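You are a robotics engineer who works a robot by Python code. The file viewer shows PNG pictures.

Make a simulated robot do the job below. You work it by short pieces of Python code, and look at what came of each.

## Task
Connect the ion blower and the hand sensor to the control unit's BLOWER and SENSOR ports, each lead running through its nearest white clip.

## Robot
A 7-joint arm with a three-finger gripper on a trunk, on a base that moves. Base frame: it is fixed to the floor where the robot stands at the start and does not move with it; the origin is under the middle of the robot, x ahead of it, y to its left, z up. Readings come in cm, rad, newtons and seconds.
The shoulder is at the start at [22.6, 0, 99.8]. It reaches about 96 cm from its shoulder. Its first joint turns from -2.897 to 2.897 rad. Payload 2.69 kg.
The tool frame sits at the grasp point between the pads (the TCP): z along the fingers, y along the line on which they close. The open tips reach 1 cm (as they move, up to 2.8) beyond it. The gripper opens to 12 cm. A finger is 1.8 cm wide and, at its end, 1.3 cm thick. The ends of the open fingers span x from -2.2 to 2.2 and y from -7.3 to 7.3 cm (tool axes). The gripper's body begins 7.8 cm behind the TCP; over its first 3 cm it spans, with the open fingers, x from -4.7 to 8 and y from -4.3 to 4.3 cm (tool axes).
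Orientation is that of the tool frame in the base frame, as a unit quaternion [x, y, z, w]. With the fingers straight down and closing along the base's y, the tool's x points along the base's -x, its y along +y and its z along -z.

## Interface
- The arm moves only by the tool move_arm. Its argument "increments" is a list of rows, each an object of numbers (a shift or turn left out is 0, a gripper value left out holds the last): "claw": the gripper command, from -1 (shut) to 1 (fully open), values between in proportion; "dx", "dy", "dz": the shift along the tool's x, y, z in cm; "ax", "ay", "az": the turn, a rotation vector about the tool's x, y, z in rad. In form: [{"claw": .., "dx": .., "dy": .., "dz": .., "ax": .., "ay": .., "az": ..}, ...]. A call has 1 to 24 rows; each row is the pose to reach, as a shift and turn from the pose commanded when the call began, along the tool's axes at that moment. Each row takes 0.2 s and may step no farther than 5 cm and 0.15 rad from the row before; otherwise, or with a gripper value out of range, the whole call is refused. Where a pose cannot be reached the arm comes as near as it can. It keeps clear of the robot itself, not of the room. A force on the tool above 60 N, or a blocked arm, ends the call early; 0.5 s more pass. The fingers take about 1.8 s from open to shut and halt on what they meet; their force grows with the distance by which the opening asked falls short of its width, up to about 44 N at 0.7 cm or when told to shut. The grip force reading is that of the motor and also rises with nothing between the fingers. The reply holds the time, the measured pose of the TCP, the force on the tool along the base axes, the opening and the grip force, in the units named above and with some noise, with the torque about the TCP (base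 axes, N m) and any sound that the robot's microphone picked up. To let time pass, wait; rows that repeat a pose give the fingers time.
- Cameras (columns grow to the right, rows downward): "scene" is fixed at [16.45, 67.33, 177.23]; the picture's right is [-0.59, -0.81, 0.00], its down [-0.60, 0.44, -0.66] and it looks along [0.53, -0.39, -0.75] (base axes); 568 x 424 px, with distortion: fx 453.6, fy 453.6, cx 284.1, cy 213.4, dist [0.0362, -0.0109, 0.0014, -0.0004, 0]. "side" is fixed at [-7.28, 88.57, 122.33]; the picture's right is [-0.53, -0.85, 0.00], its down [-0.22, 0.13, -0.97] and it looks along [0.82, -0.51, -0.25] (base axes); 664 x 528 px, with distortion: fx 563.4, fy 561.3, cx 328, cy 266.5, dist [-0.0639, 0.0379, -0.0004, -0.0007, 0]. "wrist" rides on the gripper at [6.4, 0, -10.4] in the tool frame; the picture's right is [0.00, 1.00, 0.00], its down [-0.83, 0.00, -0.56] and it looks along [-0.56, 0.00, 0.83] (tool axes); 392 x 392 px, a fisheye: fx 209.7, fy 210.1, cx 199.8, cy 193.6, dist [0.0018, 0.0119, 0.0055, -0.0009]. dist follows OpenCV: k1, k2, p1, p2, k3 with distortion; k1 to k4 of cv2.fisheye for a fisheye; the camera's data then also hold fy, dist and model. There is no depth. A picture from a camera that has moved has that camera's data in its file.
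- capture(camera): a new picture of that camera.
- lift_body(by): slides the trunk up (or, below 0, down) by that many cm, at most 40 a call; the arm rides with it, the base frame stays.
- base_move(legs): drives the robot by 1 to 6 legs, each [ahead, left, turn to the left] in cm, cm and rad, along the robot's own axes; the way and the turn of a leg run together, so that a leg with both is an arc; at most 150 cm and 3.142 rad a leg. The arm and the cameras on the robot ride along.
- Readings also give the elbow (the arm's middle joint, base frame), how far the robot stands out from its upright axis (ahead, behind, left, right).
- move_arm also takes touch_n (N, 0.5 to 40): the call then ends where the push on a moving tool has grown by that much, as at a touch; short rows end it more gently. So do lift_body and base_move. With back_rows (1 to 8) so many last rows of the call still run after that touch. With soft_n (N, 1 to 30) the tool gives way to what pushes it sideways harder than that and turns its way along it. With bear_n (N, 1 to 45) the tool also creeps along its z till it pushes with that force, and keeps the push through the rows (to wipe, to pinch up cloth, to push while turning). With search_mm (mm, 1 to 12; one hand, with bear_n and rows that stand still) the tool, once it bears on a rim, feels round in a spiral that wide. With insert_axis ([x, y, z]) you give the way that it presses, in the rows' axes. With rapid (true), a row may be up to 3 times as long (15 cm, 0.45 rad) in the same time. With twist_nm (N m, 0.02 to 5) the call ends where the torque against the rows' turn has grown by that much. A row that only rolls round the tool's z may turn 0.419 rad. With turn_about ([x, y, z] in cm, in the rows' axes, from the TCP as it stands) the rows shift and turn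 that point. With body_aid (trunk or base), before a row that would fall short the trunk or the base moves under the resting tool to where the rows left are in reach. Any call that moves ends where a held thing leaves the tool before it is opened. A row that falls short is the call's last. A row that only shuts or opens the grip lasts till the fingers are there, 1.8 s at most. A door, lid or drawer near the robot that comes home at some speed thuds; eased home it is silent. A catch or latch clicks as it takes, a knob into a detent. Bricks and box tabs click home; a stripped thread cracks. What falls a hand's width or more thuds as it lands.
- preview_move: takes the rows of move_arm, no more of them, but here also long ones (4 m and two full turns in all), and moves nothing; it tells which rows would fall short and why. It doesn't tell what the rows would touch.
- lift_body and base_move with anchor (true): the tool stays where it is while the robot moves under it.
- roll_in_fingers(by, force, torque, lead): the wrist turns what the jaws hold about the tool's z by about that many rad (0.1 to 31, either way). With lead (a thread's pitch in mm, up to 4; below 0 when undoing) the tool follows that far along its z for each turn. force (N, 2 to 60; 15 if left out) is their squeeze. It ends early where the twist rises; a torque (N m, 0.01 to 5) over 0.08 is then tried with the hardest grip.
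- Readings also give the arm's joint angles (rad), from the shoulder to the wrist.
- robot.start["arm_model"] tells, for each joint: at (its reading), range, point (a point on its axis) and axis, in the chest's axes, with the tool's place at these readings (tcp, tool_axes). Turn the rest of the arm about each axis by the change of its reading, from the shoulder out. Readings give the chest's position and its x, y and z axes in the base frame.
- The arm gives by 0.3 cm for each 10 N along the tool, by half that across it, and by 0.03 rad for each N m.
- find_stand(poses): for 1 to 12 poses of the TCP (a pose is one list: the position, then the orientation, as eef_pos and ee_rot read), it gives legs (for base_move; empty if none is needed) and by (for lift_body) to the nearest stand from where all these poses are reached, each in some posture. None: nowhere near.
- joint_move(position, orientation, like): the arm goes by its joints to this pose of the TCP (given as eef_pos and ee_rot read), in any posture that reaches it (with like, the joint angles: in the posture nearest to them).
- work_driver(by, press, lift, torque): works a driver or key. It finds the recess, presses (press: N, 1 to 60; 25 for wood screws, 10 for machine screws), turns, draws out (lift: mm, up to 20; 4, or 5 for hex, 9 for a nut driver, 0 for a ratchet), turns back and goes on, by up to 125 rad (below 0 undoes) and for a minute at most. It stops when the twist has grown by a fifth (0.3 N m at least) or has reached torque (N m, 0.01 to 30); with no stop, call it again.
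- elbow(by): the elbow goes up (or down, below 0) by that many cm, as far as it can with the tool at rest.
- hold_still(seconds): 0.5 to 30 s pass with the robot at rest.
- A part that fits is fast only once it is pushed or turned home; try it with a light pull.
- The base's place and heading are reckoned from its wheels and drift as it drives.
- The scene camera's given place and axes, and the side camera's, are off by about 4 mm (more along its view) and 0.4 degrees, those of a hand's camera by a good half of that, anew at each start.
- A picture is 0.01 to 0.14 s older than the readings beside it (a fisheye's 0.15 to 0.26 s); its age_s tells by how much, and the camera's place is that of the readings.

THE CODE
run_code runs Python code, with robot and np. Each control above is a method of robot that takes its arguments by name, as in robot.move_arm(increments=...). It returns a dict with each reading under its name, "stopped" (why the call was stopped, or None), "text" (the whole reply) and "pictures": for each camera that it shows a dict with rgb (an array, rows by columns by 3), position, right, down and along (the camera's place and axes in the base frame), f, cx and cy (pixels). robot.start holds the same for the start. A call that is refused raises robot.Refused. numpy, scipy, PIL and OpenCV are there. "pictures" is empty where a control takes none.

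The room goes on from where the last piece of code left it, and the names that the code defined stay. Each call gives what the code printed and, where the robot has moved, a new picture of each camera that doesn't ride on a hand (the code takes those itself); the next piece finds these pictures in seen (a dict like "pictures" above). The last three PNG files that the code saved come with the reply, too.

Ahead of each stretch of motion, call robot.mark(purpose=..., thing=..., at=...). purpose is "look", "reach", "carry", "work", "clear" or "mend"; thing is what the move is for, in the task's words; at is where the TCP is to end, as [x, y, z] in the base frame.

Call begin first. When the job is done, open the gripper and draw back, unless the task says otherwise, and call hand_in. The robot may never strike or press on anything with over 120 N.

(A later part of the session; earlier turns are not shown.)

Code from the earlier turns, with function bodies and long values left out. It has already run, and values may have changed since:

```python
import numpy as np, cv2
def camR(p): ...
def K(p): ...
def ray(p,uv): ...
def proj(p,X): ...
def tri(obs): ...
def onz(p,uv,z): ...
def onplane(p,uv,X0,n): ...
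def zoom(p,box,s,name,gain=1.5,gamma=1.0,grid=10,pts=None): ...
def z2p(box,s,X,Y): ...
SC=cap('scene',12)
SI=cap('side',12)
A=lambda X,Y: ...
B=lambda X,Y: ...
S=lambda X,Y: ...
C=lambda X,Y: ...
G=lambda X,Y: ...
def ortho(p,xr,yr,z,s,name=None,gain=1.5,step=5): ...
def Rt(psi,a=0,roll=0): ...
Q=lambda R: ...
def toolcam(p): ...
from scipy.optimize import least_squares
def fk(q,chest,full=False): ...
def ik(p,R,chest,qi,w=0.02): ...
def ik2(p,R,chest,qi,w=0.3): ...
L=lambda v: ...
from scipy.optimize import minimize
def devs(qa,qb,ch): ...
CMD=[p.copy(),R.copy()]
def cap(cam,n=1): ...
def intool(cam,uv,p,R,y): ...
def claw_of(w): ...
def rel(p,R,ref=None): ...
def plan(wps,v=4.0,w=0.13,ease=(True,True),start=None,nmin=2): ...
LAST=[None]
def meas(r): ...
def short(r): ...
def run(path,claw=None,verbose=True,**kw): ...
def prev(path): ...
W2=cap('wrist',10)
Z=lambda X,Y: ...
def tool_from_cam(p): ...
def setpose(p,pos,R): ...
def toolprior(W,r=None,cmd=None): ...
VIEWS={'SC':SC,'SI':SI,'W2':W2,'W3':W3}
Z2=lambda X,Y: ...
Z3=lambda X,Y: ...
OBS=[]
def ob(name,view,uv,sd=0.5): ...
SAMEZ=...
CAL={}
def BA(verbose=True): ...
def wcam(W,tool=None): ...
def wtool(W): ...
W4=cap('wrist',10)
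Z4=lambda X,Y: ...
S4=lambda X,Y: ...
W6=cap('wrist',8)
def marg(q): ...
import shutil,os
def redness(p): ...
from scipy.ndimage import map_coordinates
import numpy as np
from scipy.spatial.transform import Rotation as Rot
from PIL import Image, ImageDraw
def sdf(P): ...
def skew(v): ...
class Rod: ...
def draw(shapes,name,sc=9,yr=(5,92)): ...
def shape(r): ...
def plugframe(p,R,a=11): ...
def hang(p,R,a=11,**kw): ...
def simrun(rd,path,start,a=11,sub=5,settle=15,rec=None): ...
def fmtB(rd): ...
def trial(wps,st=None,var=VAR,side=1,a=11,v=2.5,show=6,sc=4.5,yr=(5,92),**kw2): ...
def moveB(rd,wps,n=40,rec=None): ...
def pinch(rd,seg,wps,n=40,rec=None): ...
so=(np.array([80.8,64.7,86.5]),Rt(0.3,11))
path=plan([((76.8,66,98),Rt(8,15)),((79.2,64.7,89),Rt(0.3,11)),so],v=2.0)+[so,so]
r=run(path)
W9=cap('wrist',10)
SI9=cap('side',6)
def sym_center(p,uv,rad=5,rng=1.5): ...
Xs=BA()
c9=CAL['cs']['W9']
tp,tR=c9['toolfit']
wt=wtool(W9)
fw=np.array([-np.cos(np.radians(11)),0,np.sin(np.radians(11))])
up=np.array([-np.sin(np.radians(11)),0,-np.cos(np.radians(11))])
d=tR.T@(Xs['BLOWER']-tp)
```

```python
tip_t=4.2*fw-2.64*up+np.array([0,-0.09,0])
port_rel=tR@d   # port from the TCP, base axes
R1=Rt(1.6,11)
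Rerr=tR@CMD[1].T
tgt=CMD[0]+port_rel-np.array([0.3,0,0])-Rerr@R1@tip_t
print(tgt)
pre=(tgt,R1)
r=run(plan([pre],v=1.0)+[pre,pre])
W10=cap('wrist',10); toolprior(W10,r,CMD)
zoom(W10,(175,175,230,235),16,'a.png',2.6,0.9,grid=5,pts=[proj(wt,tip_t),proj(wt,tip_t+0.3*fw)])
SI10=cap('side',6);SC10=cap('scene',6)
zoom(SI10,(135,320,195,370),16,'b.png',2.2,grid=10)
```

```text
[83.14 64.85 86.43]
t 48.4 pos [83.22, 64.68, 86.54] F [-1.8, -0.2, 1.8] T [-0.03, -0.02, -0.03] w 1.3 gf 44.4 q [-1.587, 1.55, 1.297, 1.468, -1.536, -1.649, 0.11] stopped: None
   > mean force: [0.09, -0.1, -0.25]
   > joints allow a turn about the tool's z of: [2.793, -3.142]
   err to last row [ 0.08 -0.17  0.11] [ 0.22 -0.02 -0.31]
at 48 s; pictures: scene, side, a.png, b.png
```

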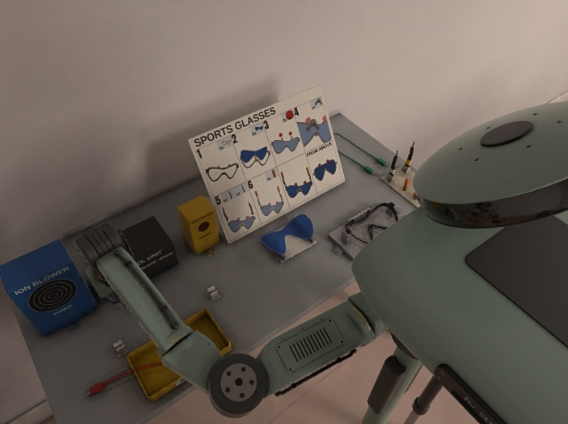

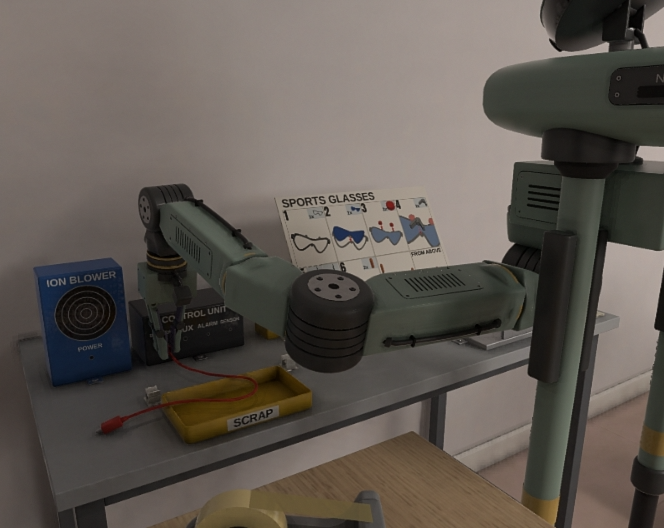

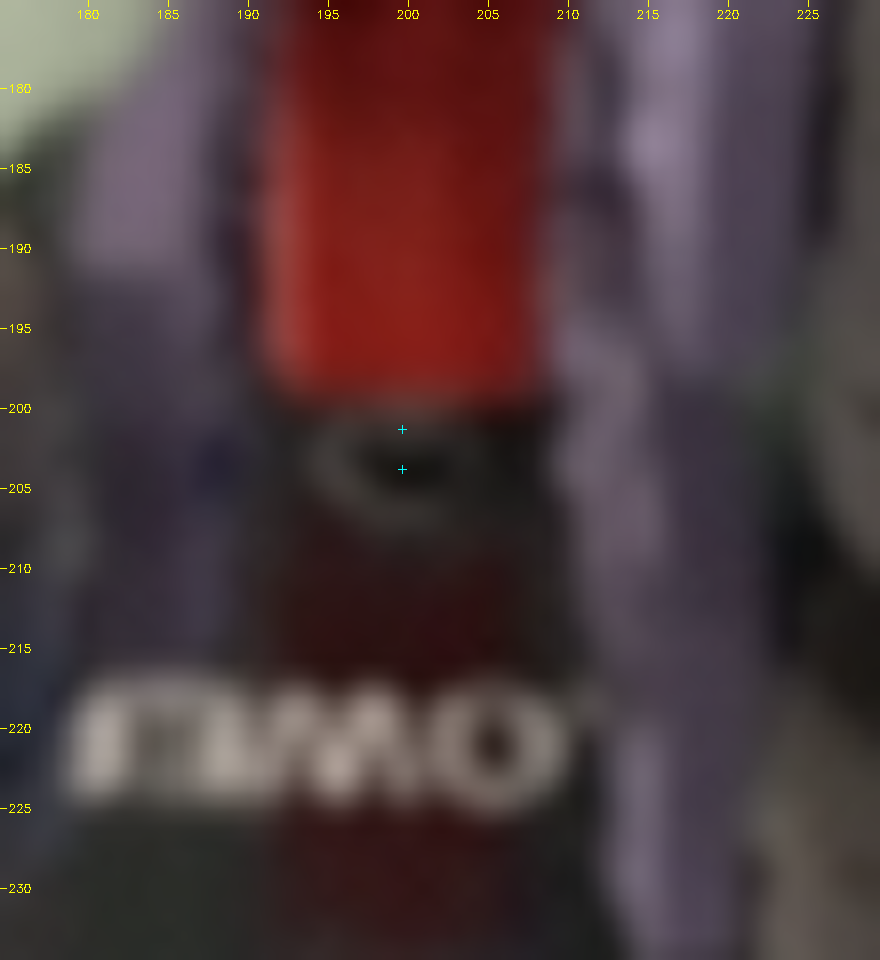

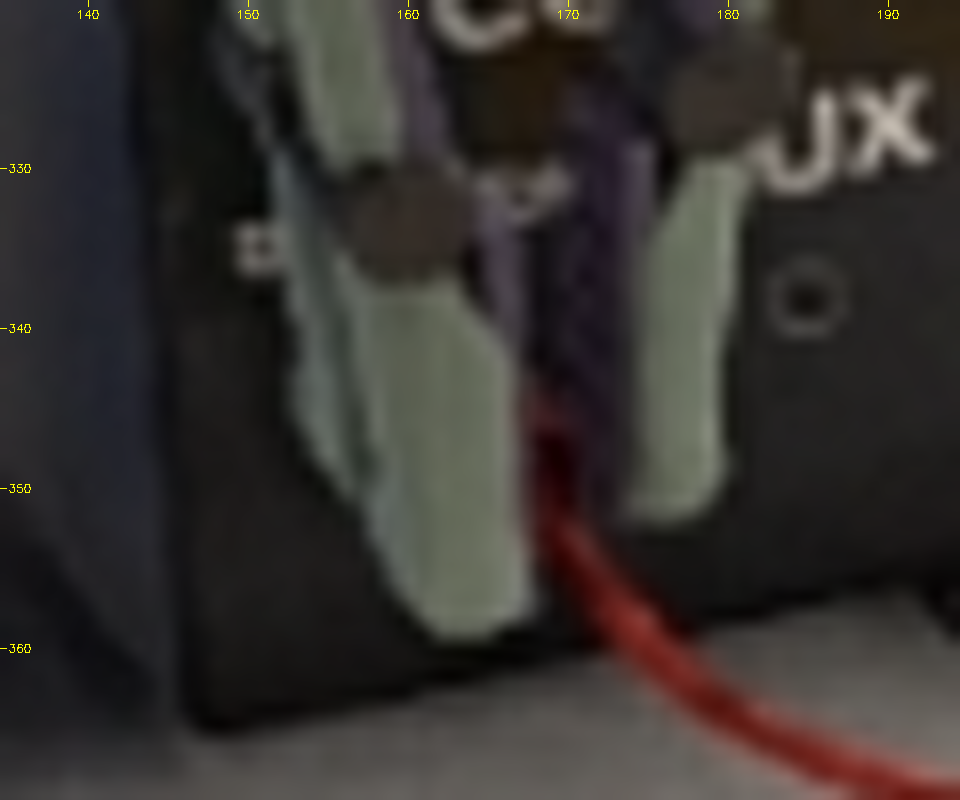

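```python
robot.mark(purpose="work",thing="red lead's plug into the BLOWER port",at=[84.3,64.8,86.45])
axis=CMD[1].T@np.array([1,0.007,0]); 
r=robot.move_arm(increments=[dict(claw=-1.0)]*3,bear_n=15,search_mm=3,insert_axis=L(axis)); LAST[0]=r; short(r)
W11=cap('wrist',10); toolprior(W11,r)
zoom(W11,(175,155,230,225),14,'a.png',2.6,0.9,grid=5)
```

```text
t 51.9 pos [84.21, 64.83, 86.66] F [-1.2, 0.7, 1.4] T [0.01, -0.03, 0.05] w 1.3 gf 43.6 q [-1.517, 1.571, 1.302, 1.37, -1.55, -1.703, 0.126] stopped: stopped in row 3: it sank and bears again, or is held from two sides; the commanded pose is now the measured one
   > mean force: [-7.6, -1.04, 0.75]
   > joints allow a turn about the tool's z of: [2.793, -3.142]
   > the tool went since the first touch: [0.81, 0.05, 0.2]
   > heard: snap
   > stopped in row 3: it sank and bears again, or is held from two sides; the commanded pose is now the measured one
at 52 s; pictures: scene, side, a.png
```

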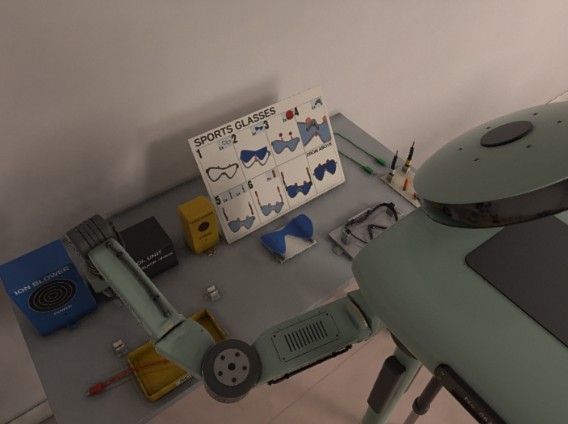

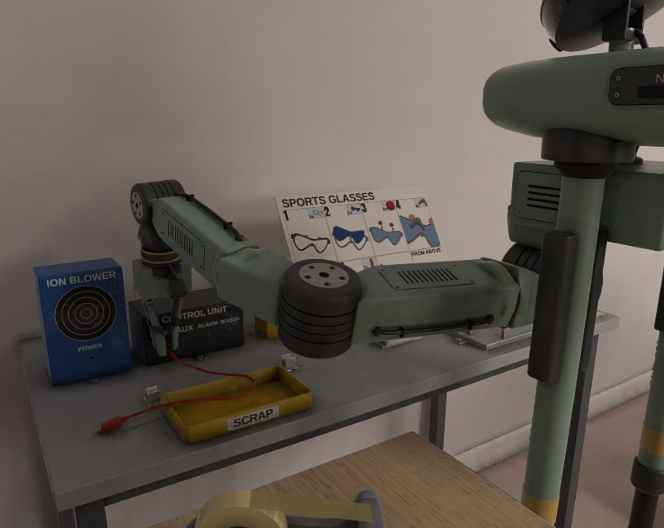

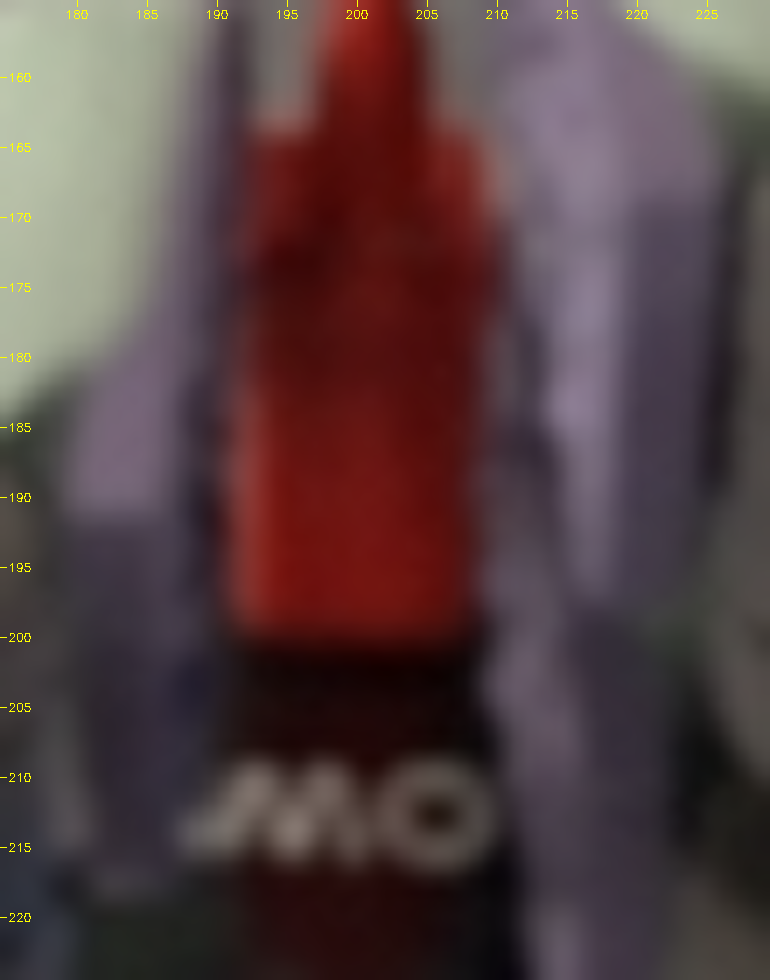

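```python
CMD[0],CMD[1]=W11['tool']; print(CMD[0])
def pull(n=8,step=0.03,f=3.0):
    d=CMD[1].T@np.array([-1.,0,0])
    rows=[dict(dx=float(d[0]*step*i),dy=float(d[1]*step*i),dz=float(d[2]*step*i),claw=-1.0) for i in range(1,n+1)]
    r=robot.move_arm(increments=rows,touch_n=f); LAST[0]=r; short(r); return r
r=pull()
W12=cap('wrist',10); toolprior(W12,r); print(W12['tool'][0])
zoom(W12,(175,155,230,225),14,'a.png',2.6,0.9,grid=5)
```

```text
[84.3  64.76 86.72]
t 54.0 pos [84.21, 64.84, 86.65] F [0.6, -0.6, 0.3] T [-0.03, -0.04, -0.01] w 1.3 gf 43.9 q [-1.517, 1.569, 1.3, 1.368, -1.55, -1.705, 0.127] stopped: stopped in row 8: the force on the tool changed by as much as was asked; the commanded pose now lies on the row's line, as far along as the tool got
   > joints allow a turn about the tool's z of: [2.793, -3.142]
   > stopped in row 8: the force on the tool changed by as much as was asked; the commanded pose now lies on the row's line, as far along as the tool got
[84.2  64.78 86.74]
at 54 s; pictures: scene, side, a.png
```

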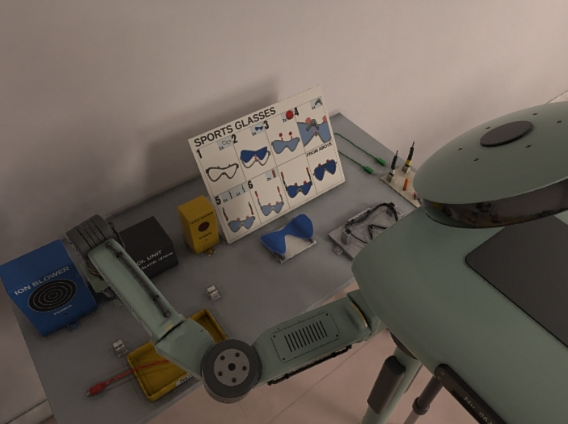

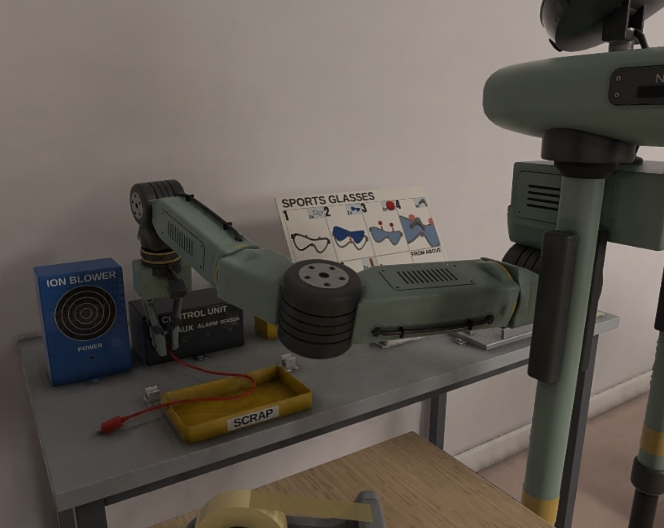

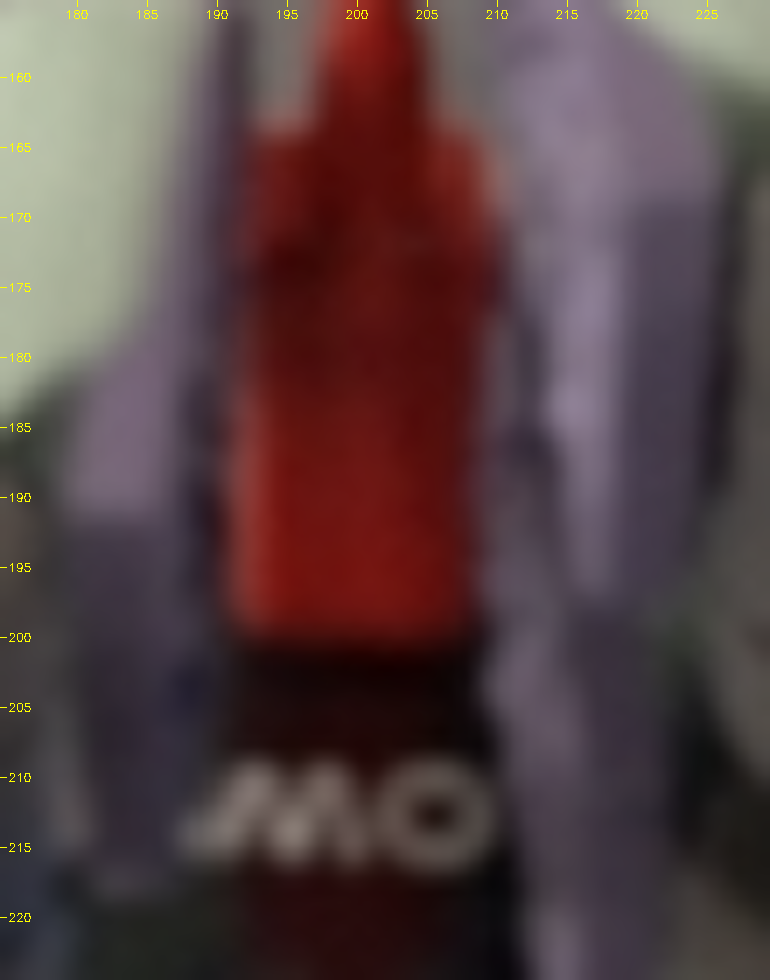

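```python
CMD[0],CMD[1]=W12['tool']; print(LAST[0]['elbow'],LAST[0]['chest position'],LAST[0]['trunk travel left (down, up)'])
SIa=cap('side',10);SCa=cap('scene',10); cSI=CAL['cs']['SI'];cSC=CAL['cs']['SC']
zoom(SIa,(85,400,145,445),18,'a.png',1.9,grid=5)
zoom(SCa,(75,365,135,410),18,'b.png',1.9,grid=5)
```

```text
[47.23, 55.92, 101.06] [32.16, 20.15, 100.01] [-57.7, 3.6]
at 54 s; pictures: a.png, b.png
```

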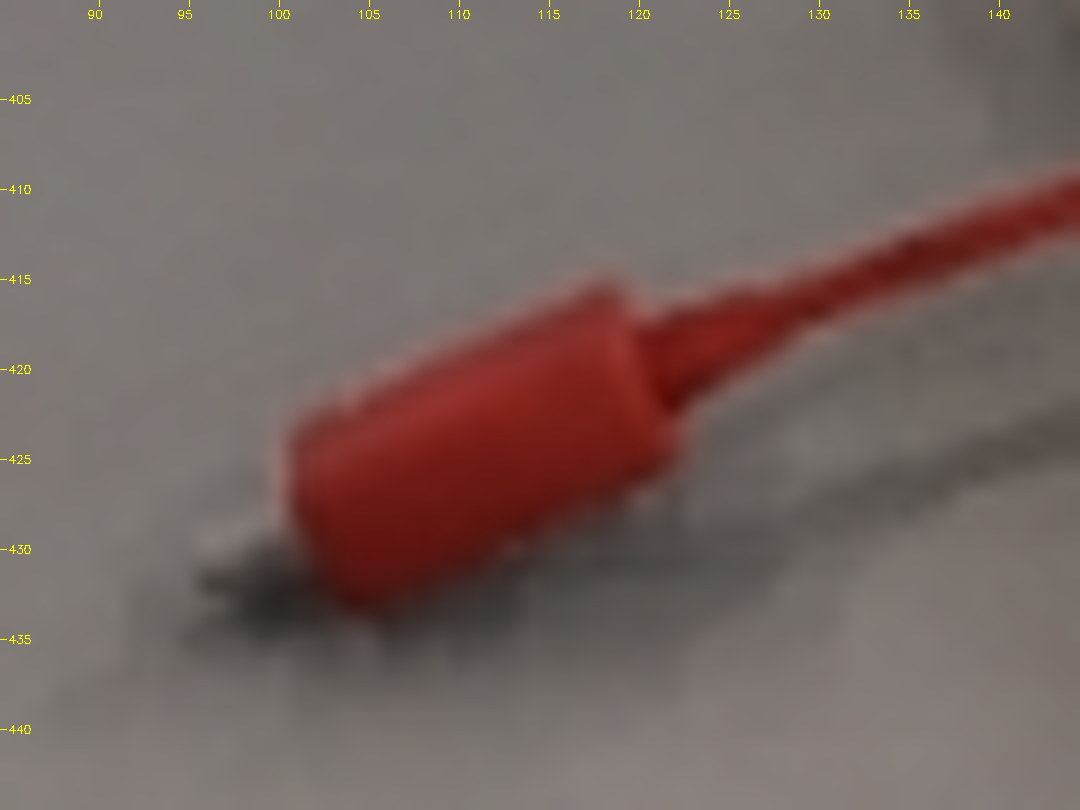

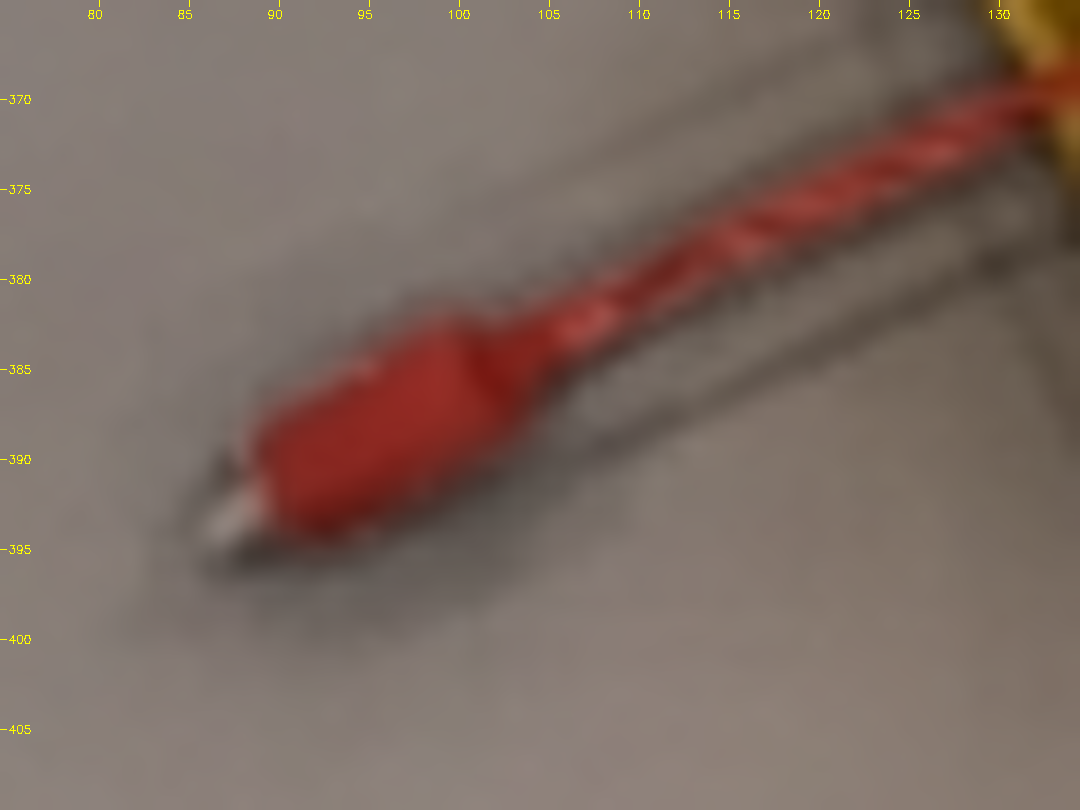

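```python
from scipy.spatial import ConvexHull
from scipy.special import erf
def colmask(p,col):
    im=p['rgb'].astype(float)
    if col=='red': return (im[...,0]-0.5*(im[...,1]+im[...,2]))/(im.sum(-1)+10)
    return (im[...,1]-0.5*(im[...,0]+im[...,2]))/(im.sum(-1)+10)
def Rplug(yaw,pitch,roll): return Rot.from_euler('ZYX',[yaw,-pitch,roll],degrees=True).as_matrix()
def plug_parts(c,R,dims,rb=(0.38,0.27),rc=0.22,lc=2.2):
    Lp,w,h=dims; ch=0.08
    box=np.array([(sx*Lp/2,sy*(w/2-a),sz*(h/2-b)) for sx in (-1,1) for sy in (-1,1) for sz in (-1,1) for a,b in ((ch,0),(0,ch))])
    an=np.linspace(0,2*np.pi,10,endpoint=False); ring=lambda x,r:np.c_[np.full(10,x),r*np.cos(an),r*np.sin(an)]
    return [c+a@R.T for a in (box,np.vstack([ring(-Lp/2,rb[0]),ring(-Lp/2-0.9,rb[1])]),np.vstack([ring(-Lp/2,rc),ring(-Lp/2-lc,rc)]))]
def silh(cam,parts,U,sig):
    best=np.full(len(U),1e9)
    for P_ in parts:
        uv=proj(cam,P_); eq=ConvexHull(uv).equations; best=np.minimum(best,(U@eq[:,:2].T+eq[:,2]).max(1))
    return 0.5*(1-erf(best/sig/np.sqrt(2)))
def fitplug(views,c0,ang0,dims=(2.8,1.3,1.2),col='red',free_dims=False,ground=None,rollsd=10,name=None,rc=0.22,pitchsd=30,show=14):
    """views: [(cam,picture)]"""
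    x=np.r_[c0,ang0,dims].astype(float)
    for rep in range(2):
        data=[]
        for cam,pic in views:
            R=Rplug(*x[3:6]); uv=proj(cam,plug_parts(x[:3],R,x[6:])[0]); uc=proj(cam,x[:3]); sc=np.linalg.norm(uv-uc,axis=1).max()
            m=int(sc*1.45+2); xx,yy=np.meshgrid(np.arange(int(uc[0])-m,int(uc[0])+m+1),np.arange(int(uc[1])-m,int(uc[1])+m+1)); k=(np.hypot(xx-uc[0],yy-uc[1])<m)&(xx>=0)&(yy>=0)&(xx<pic['rgb'].shape[1])&(yy<pic['rgb'].shape[0])
            U=np.c_[xx[k],yy[k]].astype(float); im=pic['rgb'].astype(float)
            val=colmask(pic,col)[yy[k],xx[k]]; lo,hi=np.percentile(val,30),np.percentile(val[val>(val.max()+np.percentile(val,30))/2],35)
            data.append((cam,U,np.clip((val-lo)/(hi-lo),0,1),1.0 if cam['model']=='fisheye' else 0.7))
        def f(x):
            R=Rplug(*x[3:6]); parts=plug_parts(x[:3],R,x[6:],rc=rc)
            res=[(silh(cam,parts,U,sg)-val)/0.25 for cam,U,val,sg in data]
            res.append((x[6:]-dims)/(0.3 if free_dims else 0.002)); res.append([(x[5]-ang0[2])/rollsd,(x[4]-ang0[1])/pitchsd])
            if ground is not None: res.append([(parts[0][:,2].min()-ground)/0.02])
            return np.concatenate(res)
        s=least_squares(f,x,diff_step=None,x_scale=[.1,.1,.1,2,2,4,.1,.1,.1],jac='3-point',max_nfev=40); x=s.x
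    if name:
        ims=[]
        for cam,pic in views:
            P_=plug_parts(x[:3],Rplug(*x[3:6]),x[6:])[0]; uv=proj(cam,P_); uc=uv.mean(0); m=int(np.abs(uv-uc).max()*1.7)+2
            zoom(pic,(max(int(uc[0])-m,0),max(int(uc[1])-m,0),int(uc[0])+m,int(uc[1])+m),max(1,500//(2*m)),'t.png',2.0,grid=0,pts=uv[::2]); ims.append(cv2.resize(np.array(Image.open('t.png')),(500,500)))
        Image.fromarray(np.hstack(ims)).save(name); os.remove('t.png')
    return x
x=fitplug([(cSI,SI),(cSC,SC),(CAL['cs']['W2'],W2),(CAL['cs']['W4'],W4)],(69.1,35.7,80.6),(90,0,0),free_dims=True,ground=80,rollsd=0.1,pitchsd=0.1,name='a.png'); print('A at start',x)
DIM=x[6:].copy()
xB=fitplug([(cSI,SIa),(cSC,SCa)],(68.5,77.3,81),(85,-15,0),dims=DIM,name='b.png'); print('B',xB)
xB=fitplug([(cSI,SIa),(cSC,SCa)],(68.5,77.3,81),(85,-15,0),dims=DIM,ground=80,name='b.png'); print('B',xB)
```

```text
A at start [69.12 35.71 80.51 91.08  0.    0.    2.69  1.28  1.11]
B [ 68.57  77.39  80.95  76.05 -20.91  -3.11   2.69   1.28   1.11]
B [ 68.55  77.39  80.97  77.16 -19.96  -0.74   2.69   1.28   1.11]
at 54 s; pictures: a.png, b.png
```

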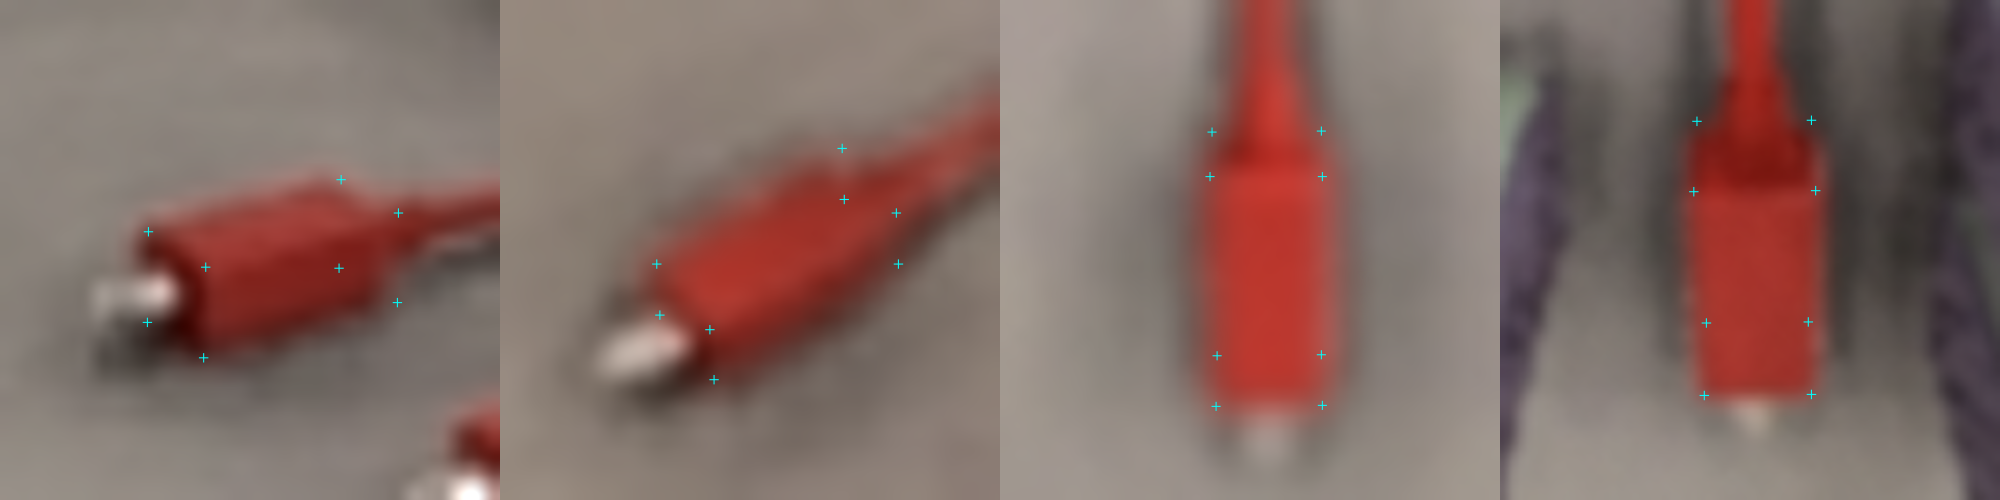

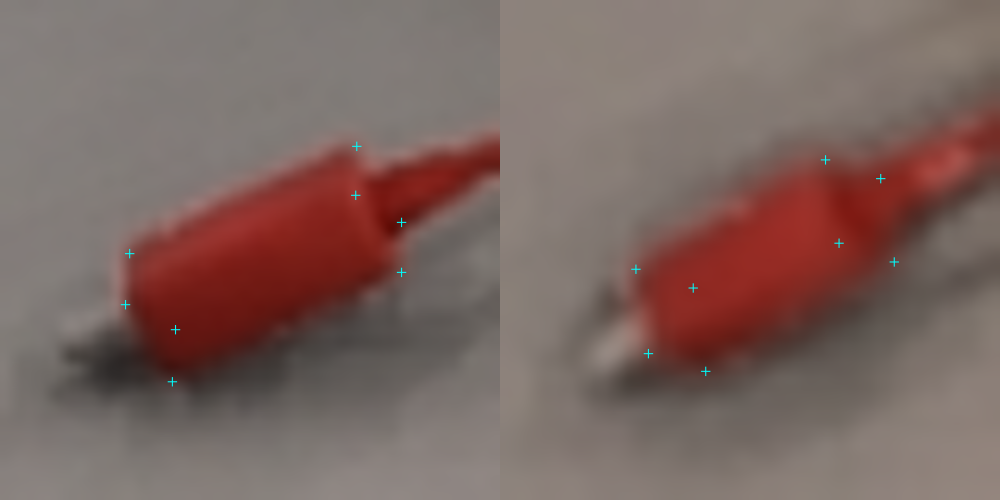

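```python
print('side table corner',tri([(cSI,(411.3,431)),(CAL['cs']['W2'],(362.3,215.8))]))
def grasp_pose(x,arel,d,g,Lp=2.7):
    Rp=Rplug(x[3],x[4],0); R=Rp@Rt(0,arel); G_=x[:3]+Rp[:,0]*(Lp/2-d)
    return G_-R[:,2]*g,R
gB=grasp_pose(xB,16,2.85,2.0); print(gB[0],gB[1][:,2])
CH=np.array([32.1,20.1,99.9])
q=np.array(LAST[0]['joint angles'])
for p_,R_ in [((79,66.5,92),Rt(15,8)),((72,72,92),Rt(50,2)),(gB[0]+[0,0,5],gB[1]),gB]:
    q,e=ik(np.array(p_,float),R_,CH,q); pts=fk(q,CH,True)[2]; print(p_,q,round(e,2),pts[3].round(1),pts[5].round())
SIb=cap('side',3)
zoom(SIb,(250,230,420,380),6,'a.png',1.8,pts=proj(cSI,[LAST[0]['elbow'],np.array(LAST[0]['elbow'])-[0,0,6],np.array(LAST[0]['elbow'])-[0,6,0]]))
```

```text
side table corner (array([36.95, 49.67, 87.54]), [array([2.2, 0.1]), array([-1. ,  0.6])])
[68.26 76.15 83.48] [-0.02 -0.07 -1.  ]
(79, 66.5, 92) [-1.64  1.63  1.24  1.44 -1.58 -1.77 -0.08] 0.0 [ 43.1  56.1 103.3] [ 76.  66. 115.]
(72, 72, 92) [-1.7   1.67  1.27  1.32 -1.58 -1.85 -0.51] 0.0 [ 40.7  56.  104.4] [ 71.  71. 116.]
[68.26 76.15 88.48] [-1.69  1.63  1.32  1.13 -1.57 -1.88 -0.8 ] 0.0 [ 41.1  56.1 103. ] [ 69.  78. 112.]
[68.26 76.15 83.48] [-1.72  1.56  1.36  1.17 -1.53 -1.81 -0.81] 0.0 [ 40.3  56.2 100.3] [ 69.  78. 107.]
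at 54 s; pictures: a.png
```

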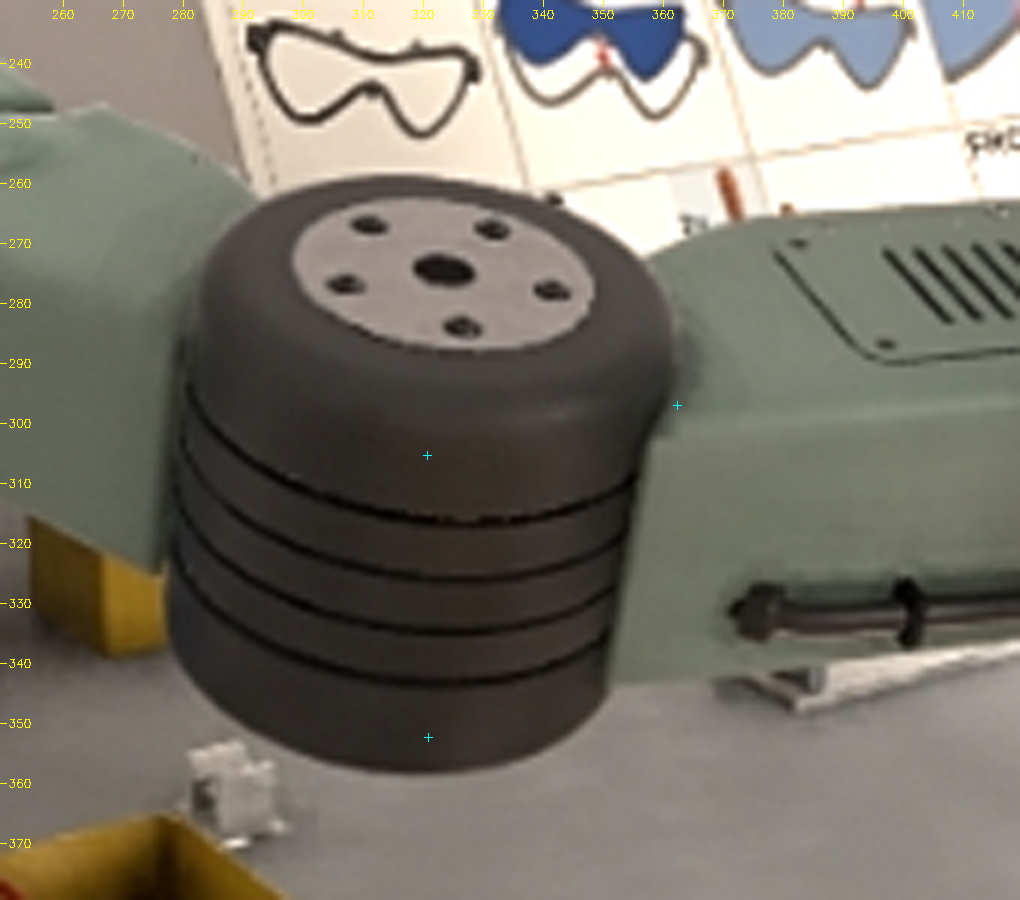

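```python
robot.mark(purpose="clear",thing="red lead's plug in the BLOWER port",at=[82.5,65,90])
p0,R0=CMD[0].copy(),CMD[1].copy()
hB=(gB[0]+[0,0,4.0],gB[1])
path=plan([(p0+[-0.9,0,3.0],R0),((79,67,91.5),Rt(16,8)),((71,74,90.5),Rt(62,-1)),hB],v=2.8,w=0.13)
r=run([(p0,R0)]+path[:3],claw=claw_of(3.6),verbose=False) if False else None
n1=3
rows=[(p0,R0)]+path+[hB,hB]
robot.mark(purpose="clear",thing="red lead's plug in the BLOWER port",at=L(p0))
r=run(rows[:1],claw=claw_of(3.6))
robot.mark(purpose="reach",thing="red lead's second plug",at=L(gB[0]))
r=run(rows[1:])
W13=cap('wrist',10); toolprior(W13,r,CMD); SIb=cap('side',8);SCb=cap('scene',8)
zoom(W13,(0,0,392,392),3,'a.png',1.4,grid=20)
zoom(W13,(160,100,250,200),10,'b.png',1.9,grid=5)
```

```text
t 54.8 pos [84.2, 64.84, 86.65] F [-0.6, -0.3, 0.0] T [0.02, -0.02, 0.02] w 3.63 gf 0.0 q [-1.517, 1.569, 1.3, 1.368, -1.55, -1.705, 0.127] stopped: None
   > mean force: [0.11, 0.11, -0.13]
   > joints allow a turn about the tool's z of: [2.793, -3.142]
   err to last row [-0.    0.06 -0.09] [-0.02  0.02 -0.17]
t 58.1 pos [68.49, 76.18, 87.47] F [-0.2, 0.0, -0.6] T [0.02, 0.01, 0.01] w 3.63 gf 0.0 q [-1.709, 1.709, 1.463, 1.14, -1.705, -1.78, -0.794] stopped: None
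   > mean force: [0.28, -0.43, -0.44]
   > joints allow a turn about the tool's z of: [3.665, -2.269]
   err to last row [ 0.23  0.03 -0.01] [-0.34  0.16 -0.16]
at 58 s; pictures: scene, side, a.png, b.png
```

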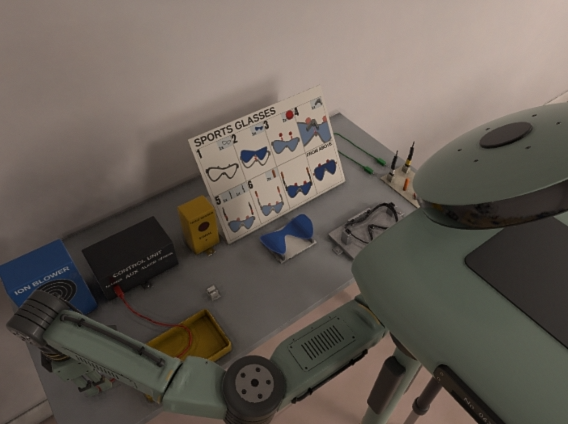

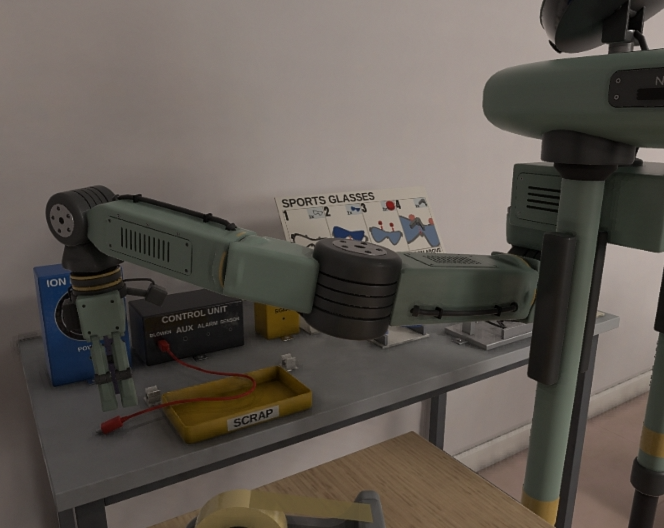

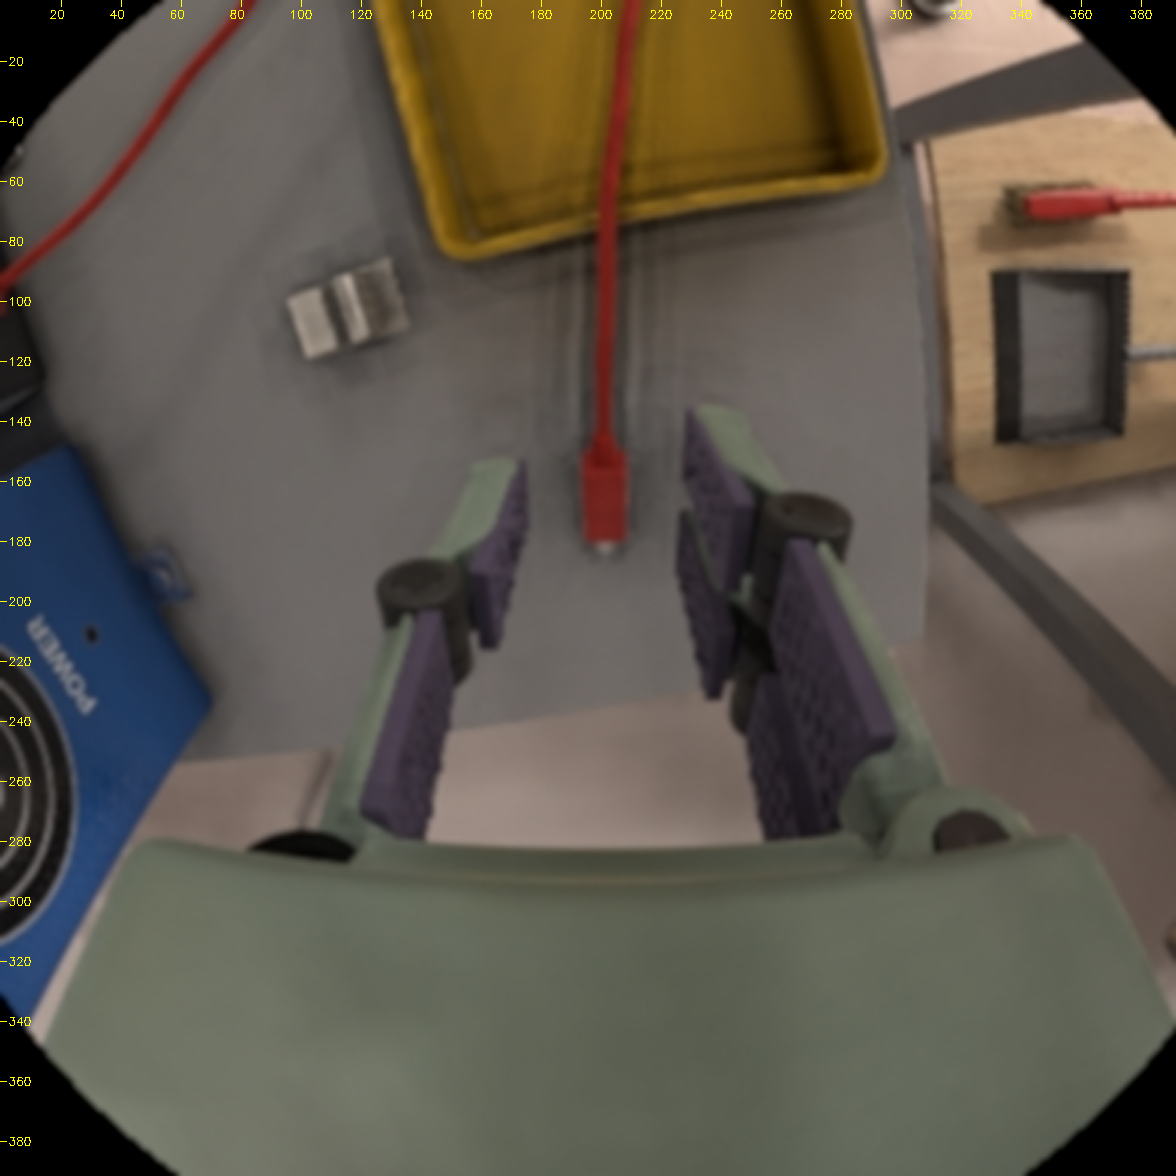

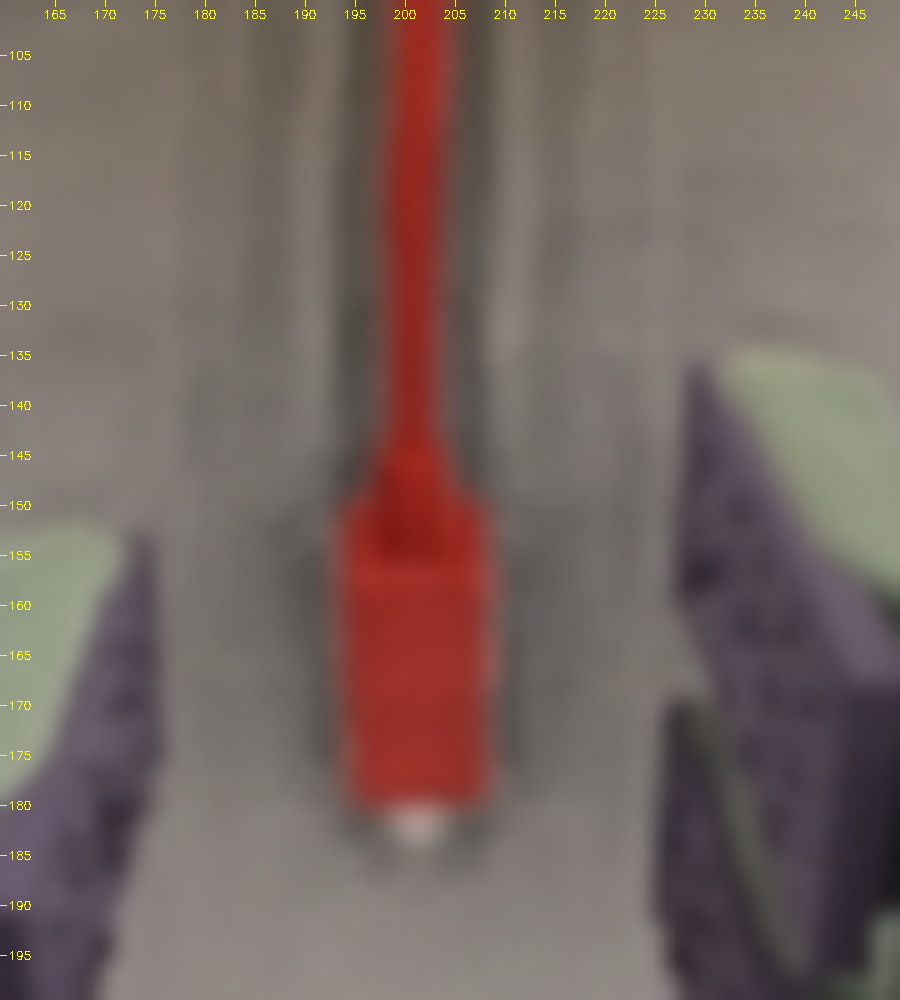

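```python
VIEWS['W13']=W13
ob('power','W13',sym_center(W13,z2p((0,0),3,92,634),4),0.3); ob('bl_bl','W13',z2p((0,0),3,213,703),0.8); ob('bl_br','W13',z2p((0,0),3,70,446),0.8)
Xs=BA(); cSI=CAL['cs']['SI'];cSC=CAL['cs']['SC']; c13=CAL['cs']['W13']; print(c13['toolfit'][0],CMD[0])
xB=fitplug([(cSI,SIb),(cSC,SCa),(c13,W13)],xB[:3],(77,-20,0),dims=DIM,ground=80,name='b.png'); print('B',xB)
gB2=grasp_pose(xB,16,2.85,2.0); print(gB2[0],gB[0],gB2[0]-c13['toolfit'][0])
zoom(W13,(85,75,145,130),16,'a.png',1.6,grid=5)
zoom(W9,(250,32,312,98),15,'c.png',1.6,grid=5)
```

```text
mount [ 0.05 -0.09 -0.07] [-0.01 -0.15 -0.07] face yaw 0.34 rms 0.37
SC [-0.14  0.25 -0.06] [-0.35  0.08  0.35]
SI [ 0.5  -0.15  0.28] [0.09 0.15 0.07]
W2 [-0.01  0.02  0.02] [ 0.02 -0.04  0.03]
W4 [ 0.   -0.03  0.02] [ 0.    0.01 -0.02]
W6 [-0.    0.01 -0.03] [0.01 0.03 0.  ]
W9 [0.03 0.02 0.01] [ 0.   -0.02  0.03]
W13 [-0.01 -0.04 -0.01] [-0.    0.02 -0.05]
ALARM [87.71 56.05 83.85]  AUX [87.68 60.44 83.85]  A_tf [69.11 37.19 81.  ]  A_tr [69.13 34.35 81.01]  BLOWER [87.65 64.82 83.85]  SENSOR [87.74 51.66 83.85]  bl_bl [87.76 83.   80.01]  bl_br [88.06 70.27 80.  ]  bl_tr [87.84 70.24 98.57]  board_l [85.58 35.1  80.42]  board_r [85.74 -6.53 80.36]  cu_bl [87.92 67.53 80.  ]  cu_br [87.94 49.01 80.01]  cu_tr [88.14 48.82 89.03]  eye [87.81 40.3  89.23]  f1 [66.04 36.64 80.88]  f2 [66.05 34.89 80.52]  f3 [66.05 34.11 80.35]  f4 [66.02 32.3  80.01]  fan [87.59 76.65 91.76]  fix [61.3  10.74 79.98]  gr1_c [ 85.13 -15.45  80.54]  gr2_c [ 85.59 -21.47  80.48]  lensplate [72.41 27.2  80.04]  power [87.58 76.66 83.84]  red1_tip [69.05 37.99 80.51]  red2_tip [63.06 37.86 80.54]  se_bl [87.77 43.73 80.13]  se_br [87.99 36.61 80.02]  se_tl [87.95 43.82 93.71]  signal [87.79 40.29 83.84]
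[68.35 76.09 87.51] [68.26 76.15 87.48]
B [ 68.6   77.42  80.94  78.27 -19.35  -0.     2.69   1.28   1.11]
[68.34 76.15 83.43] [68.26 76.15 83.48] [-0.01  0.06 -4.07]
at 58 s; pictures: b.png, a.png, c.png
```

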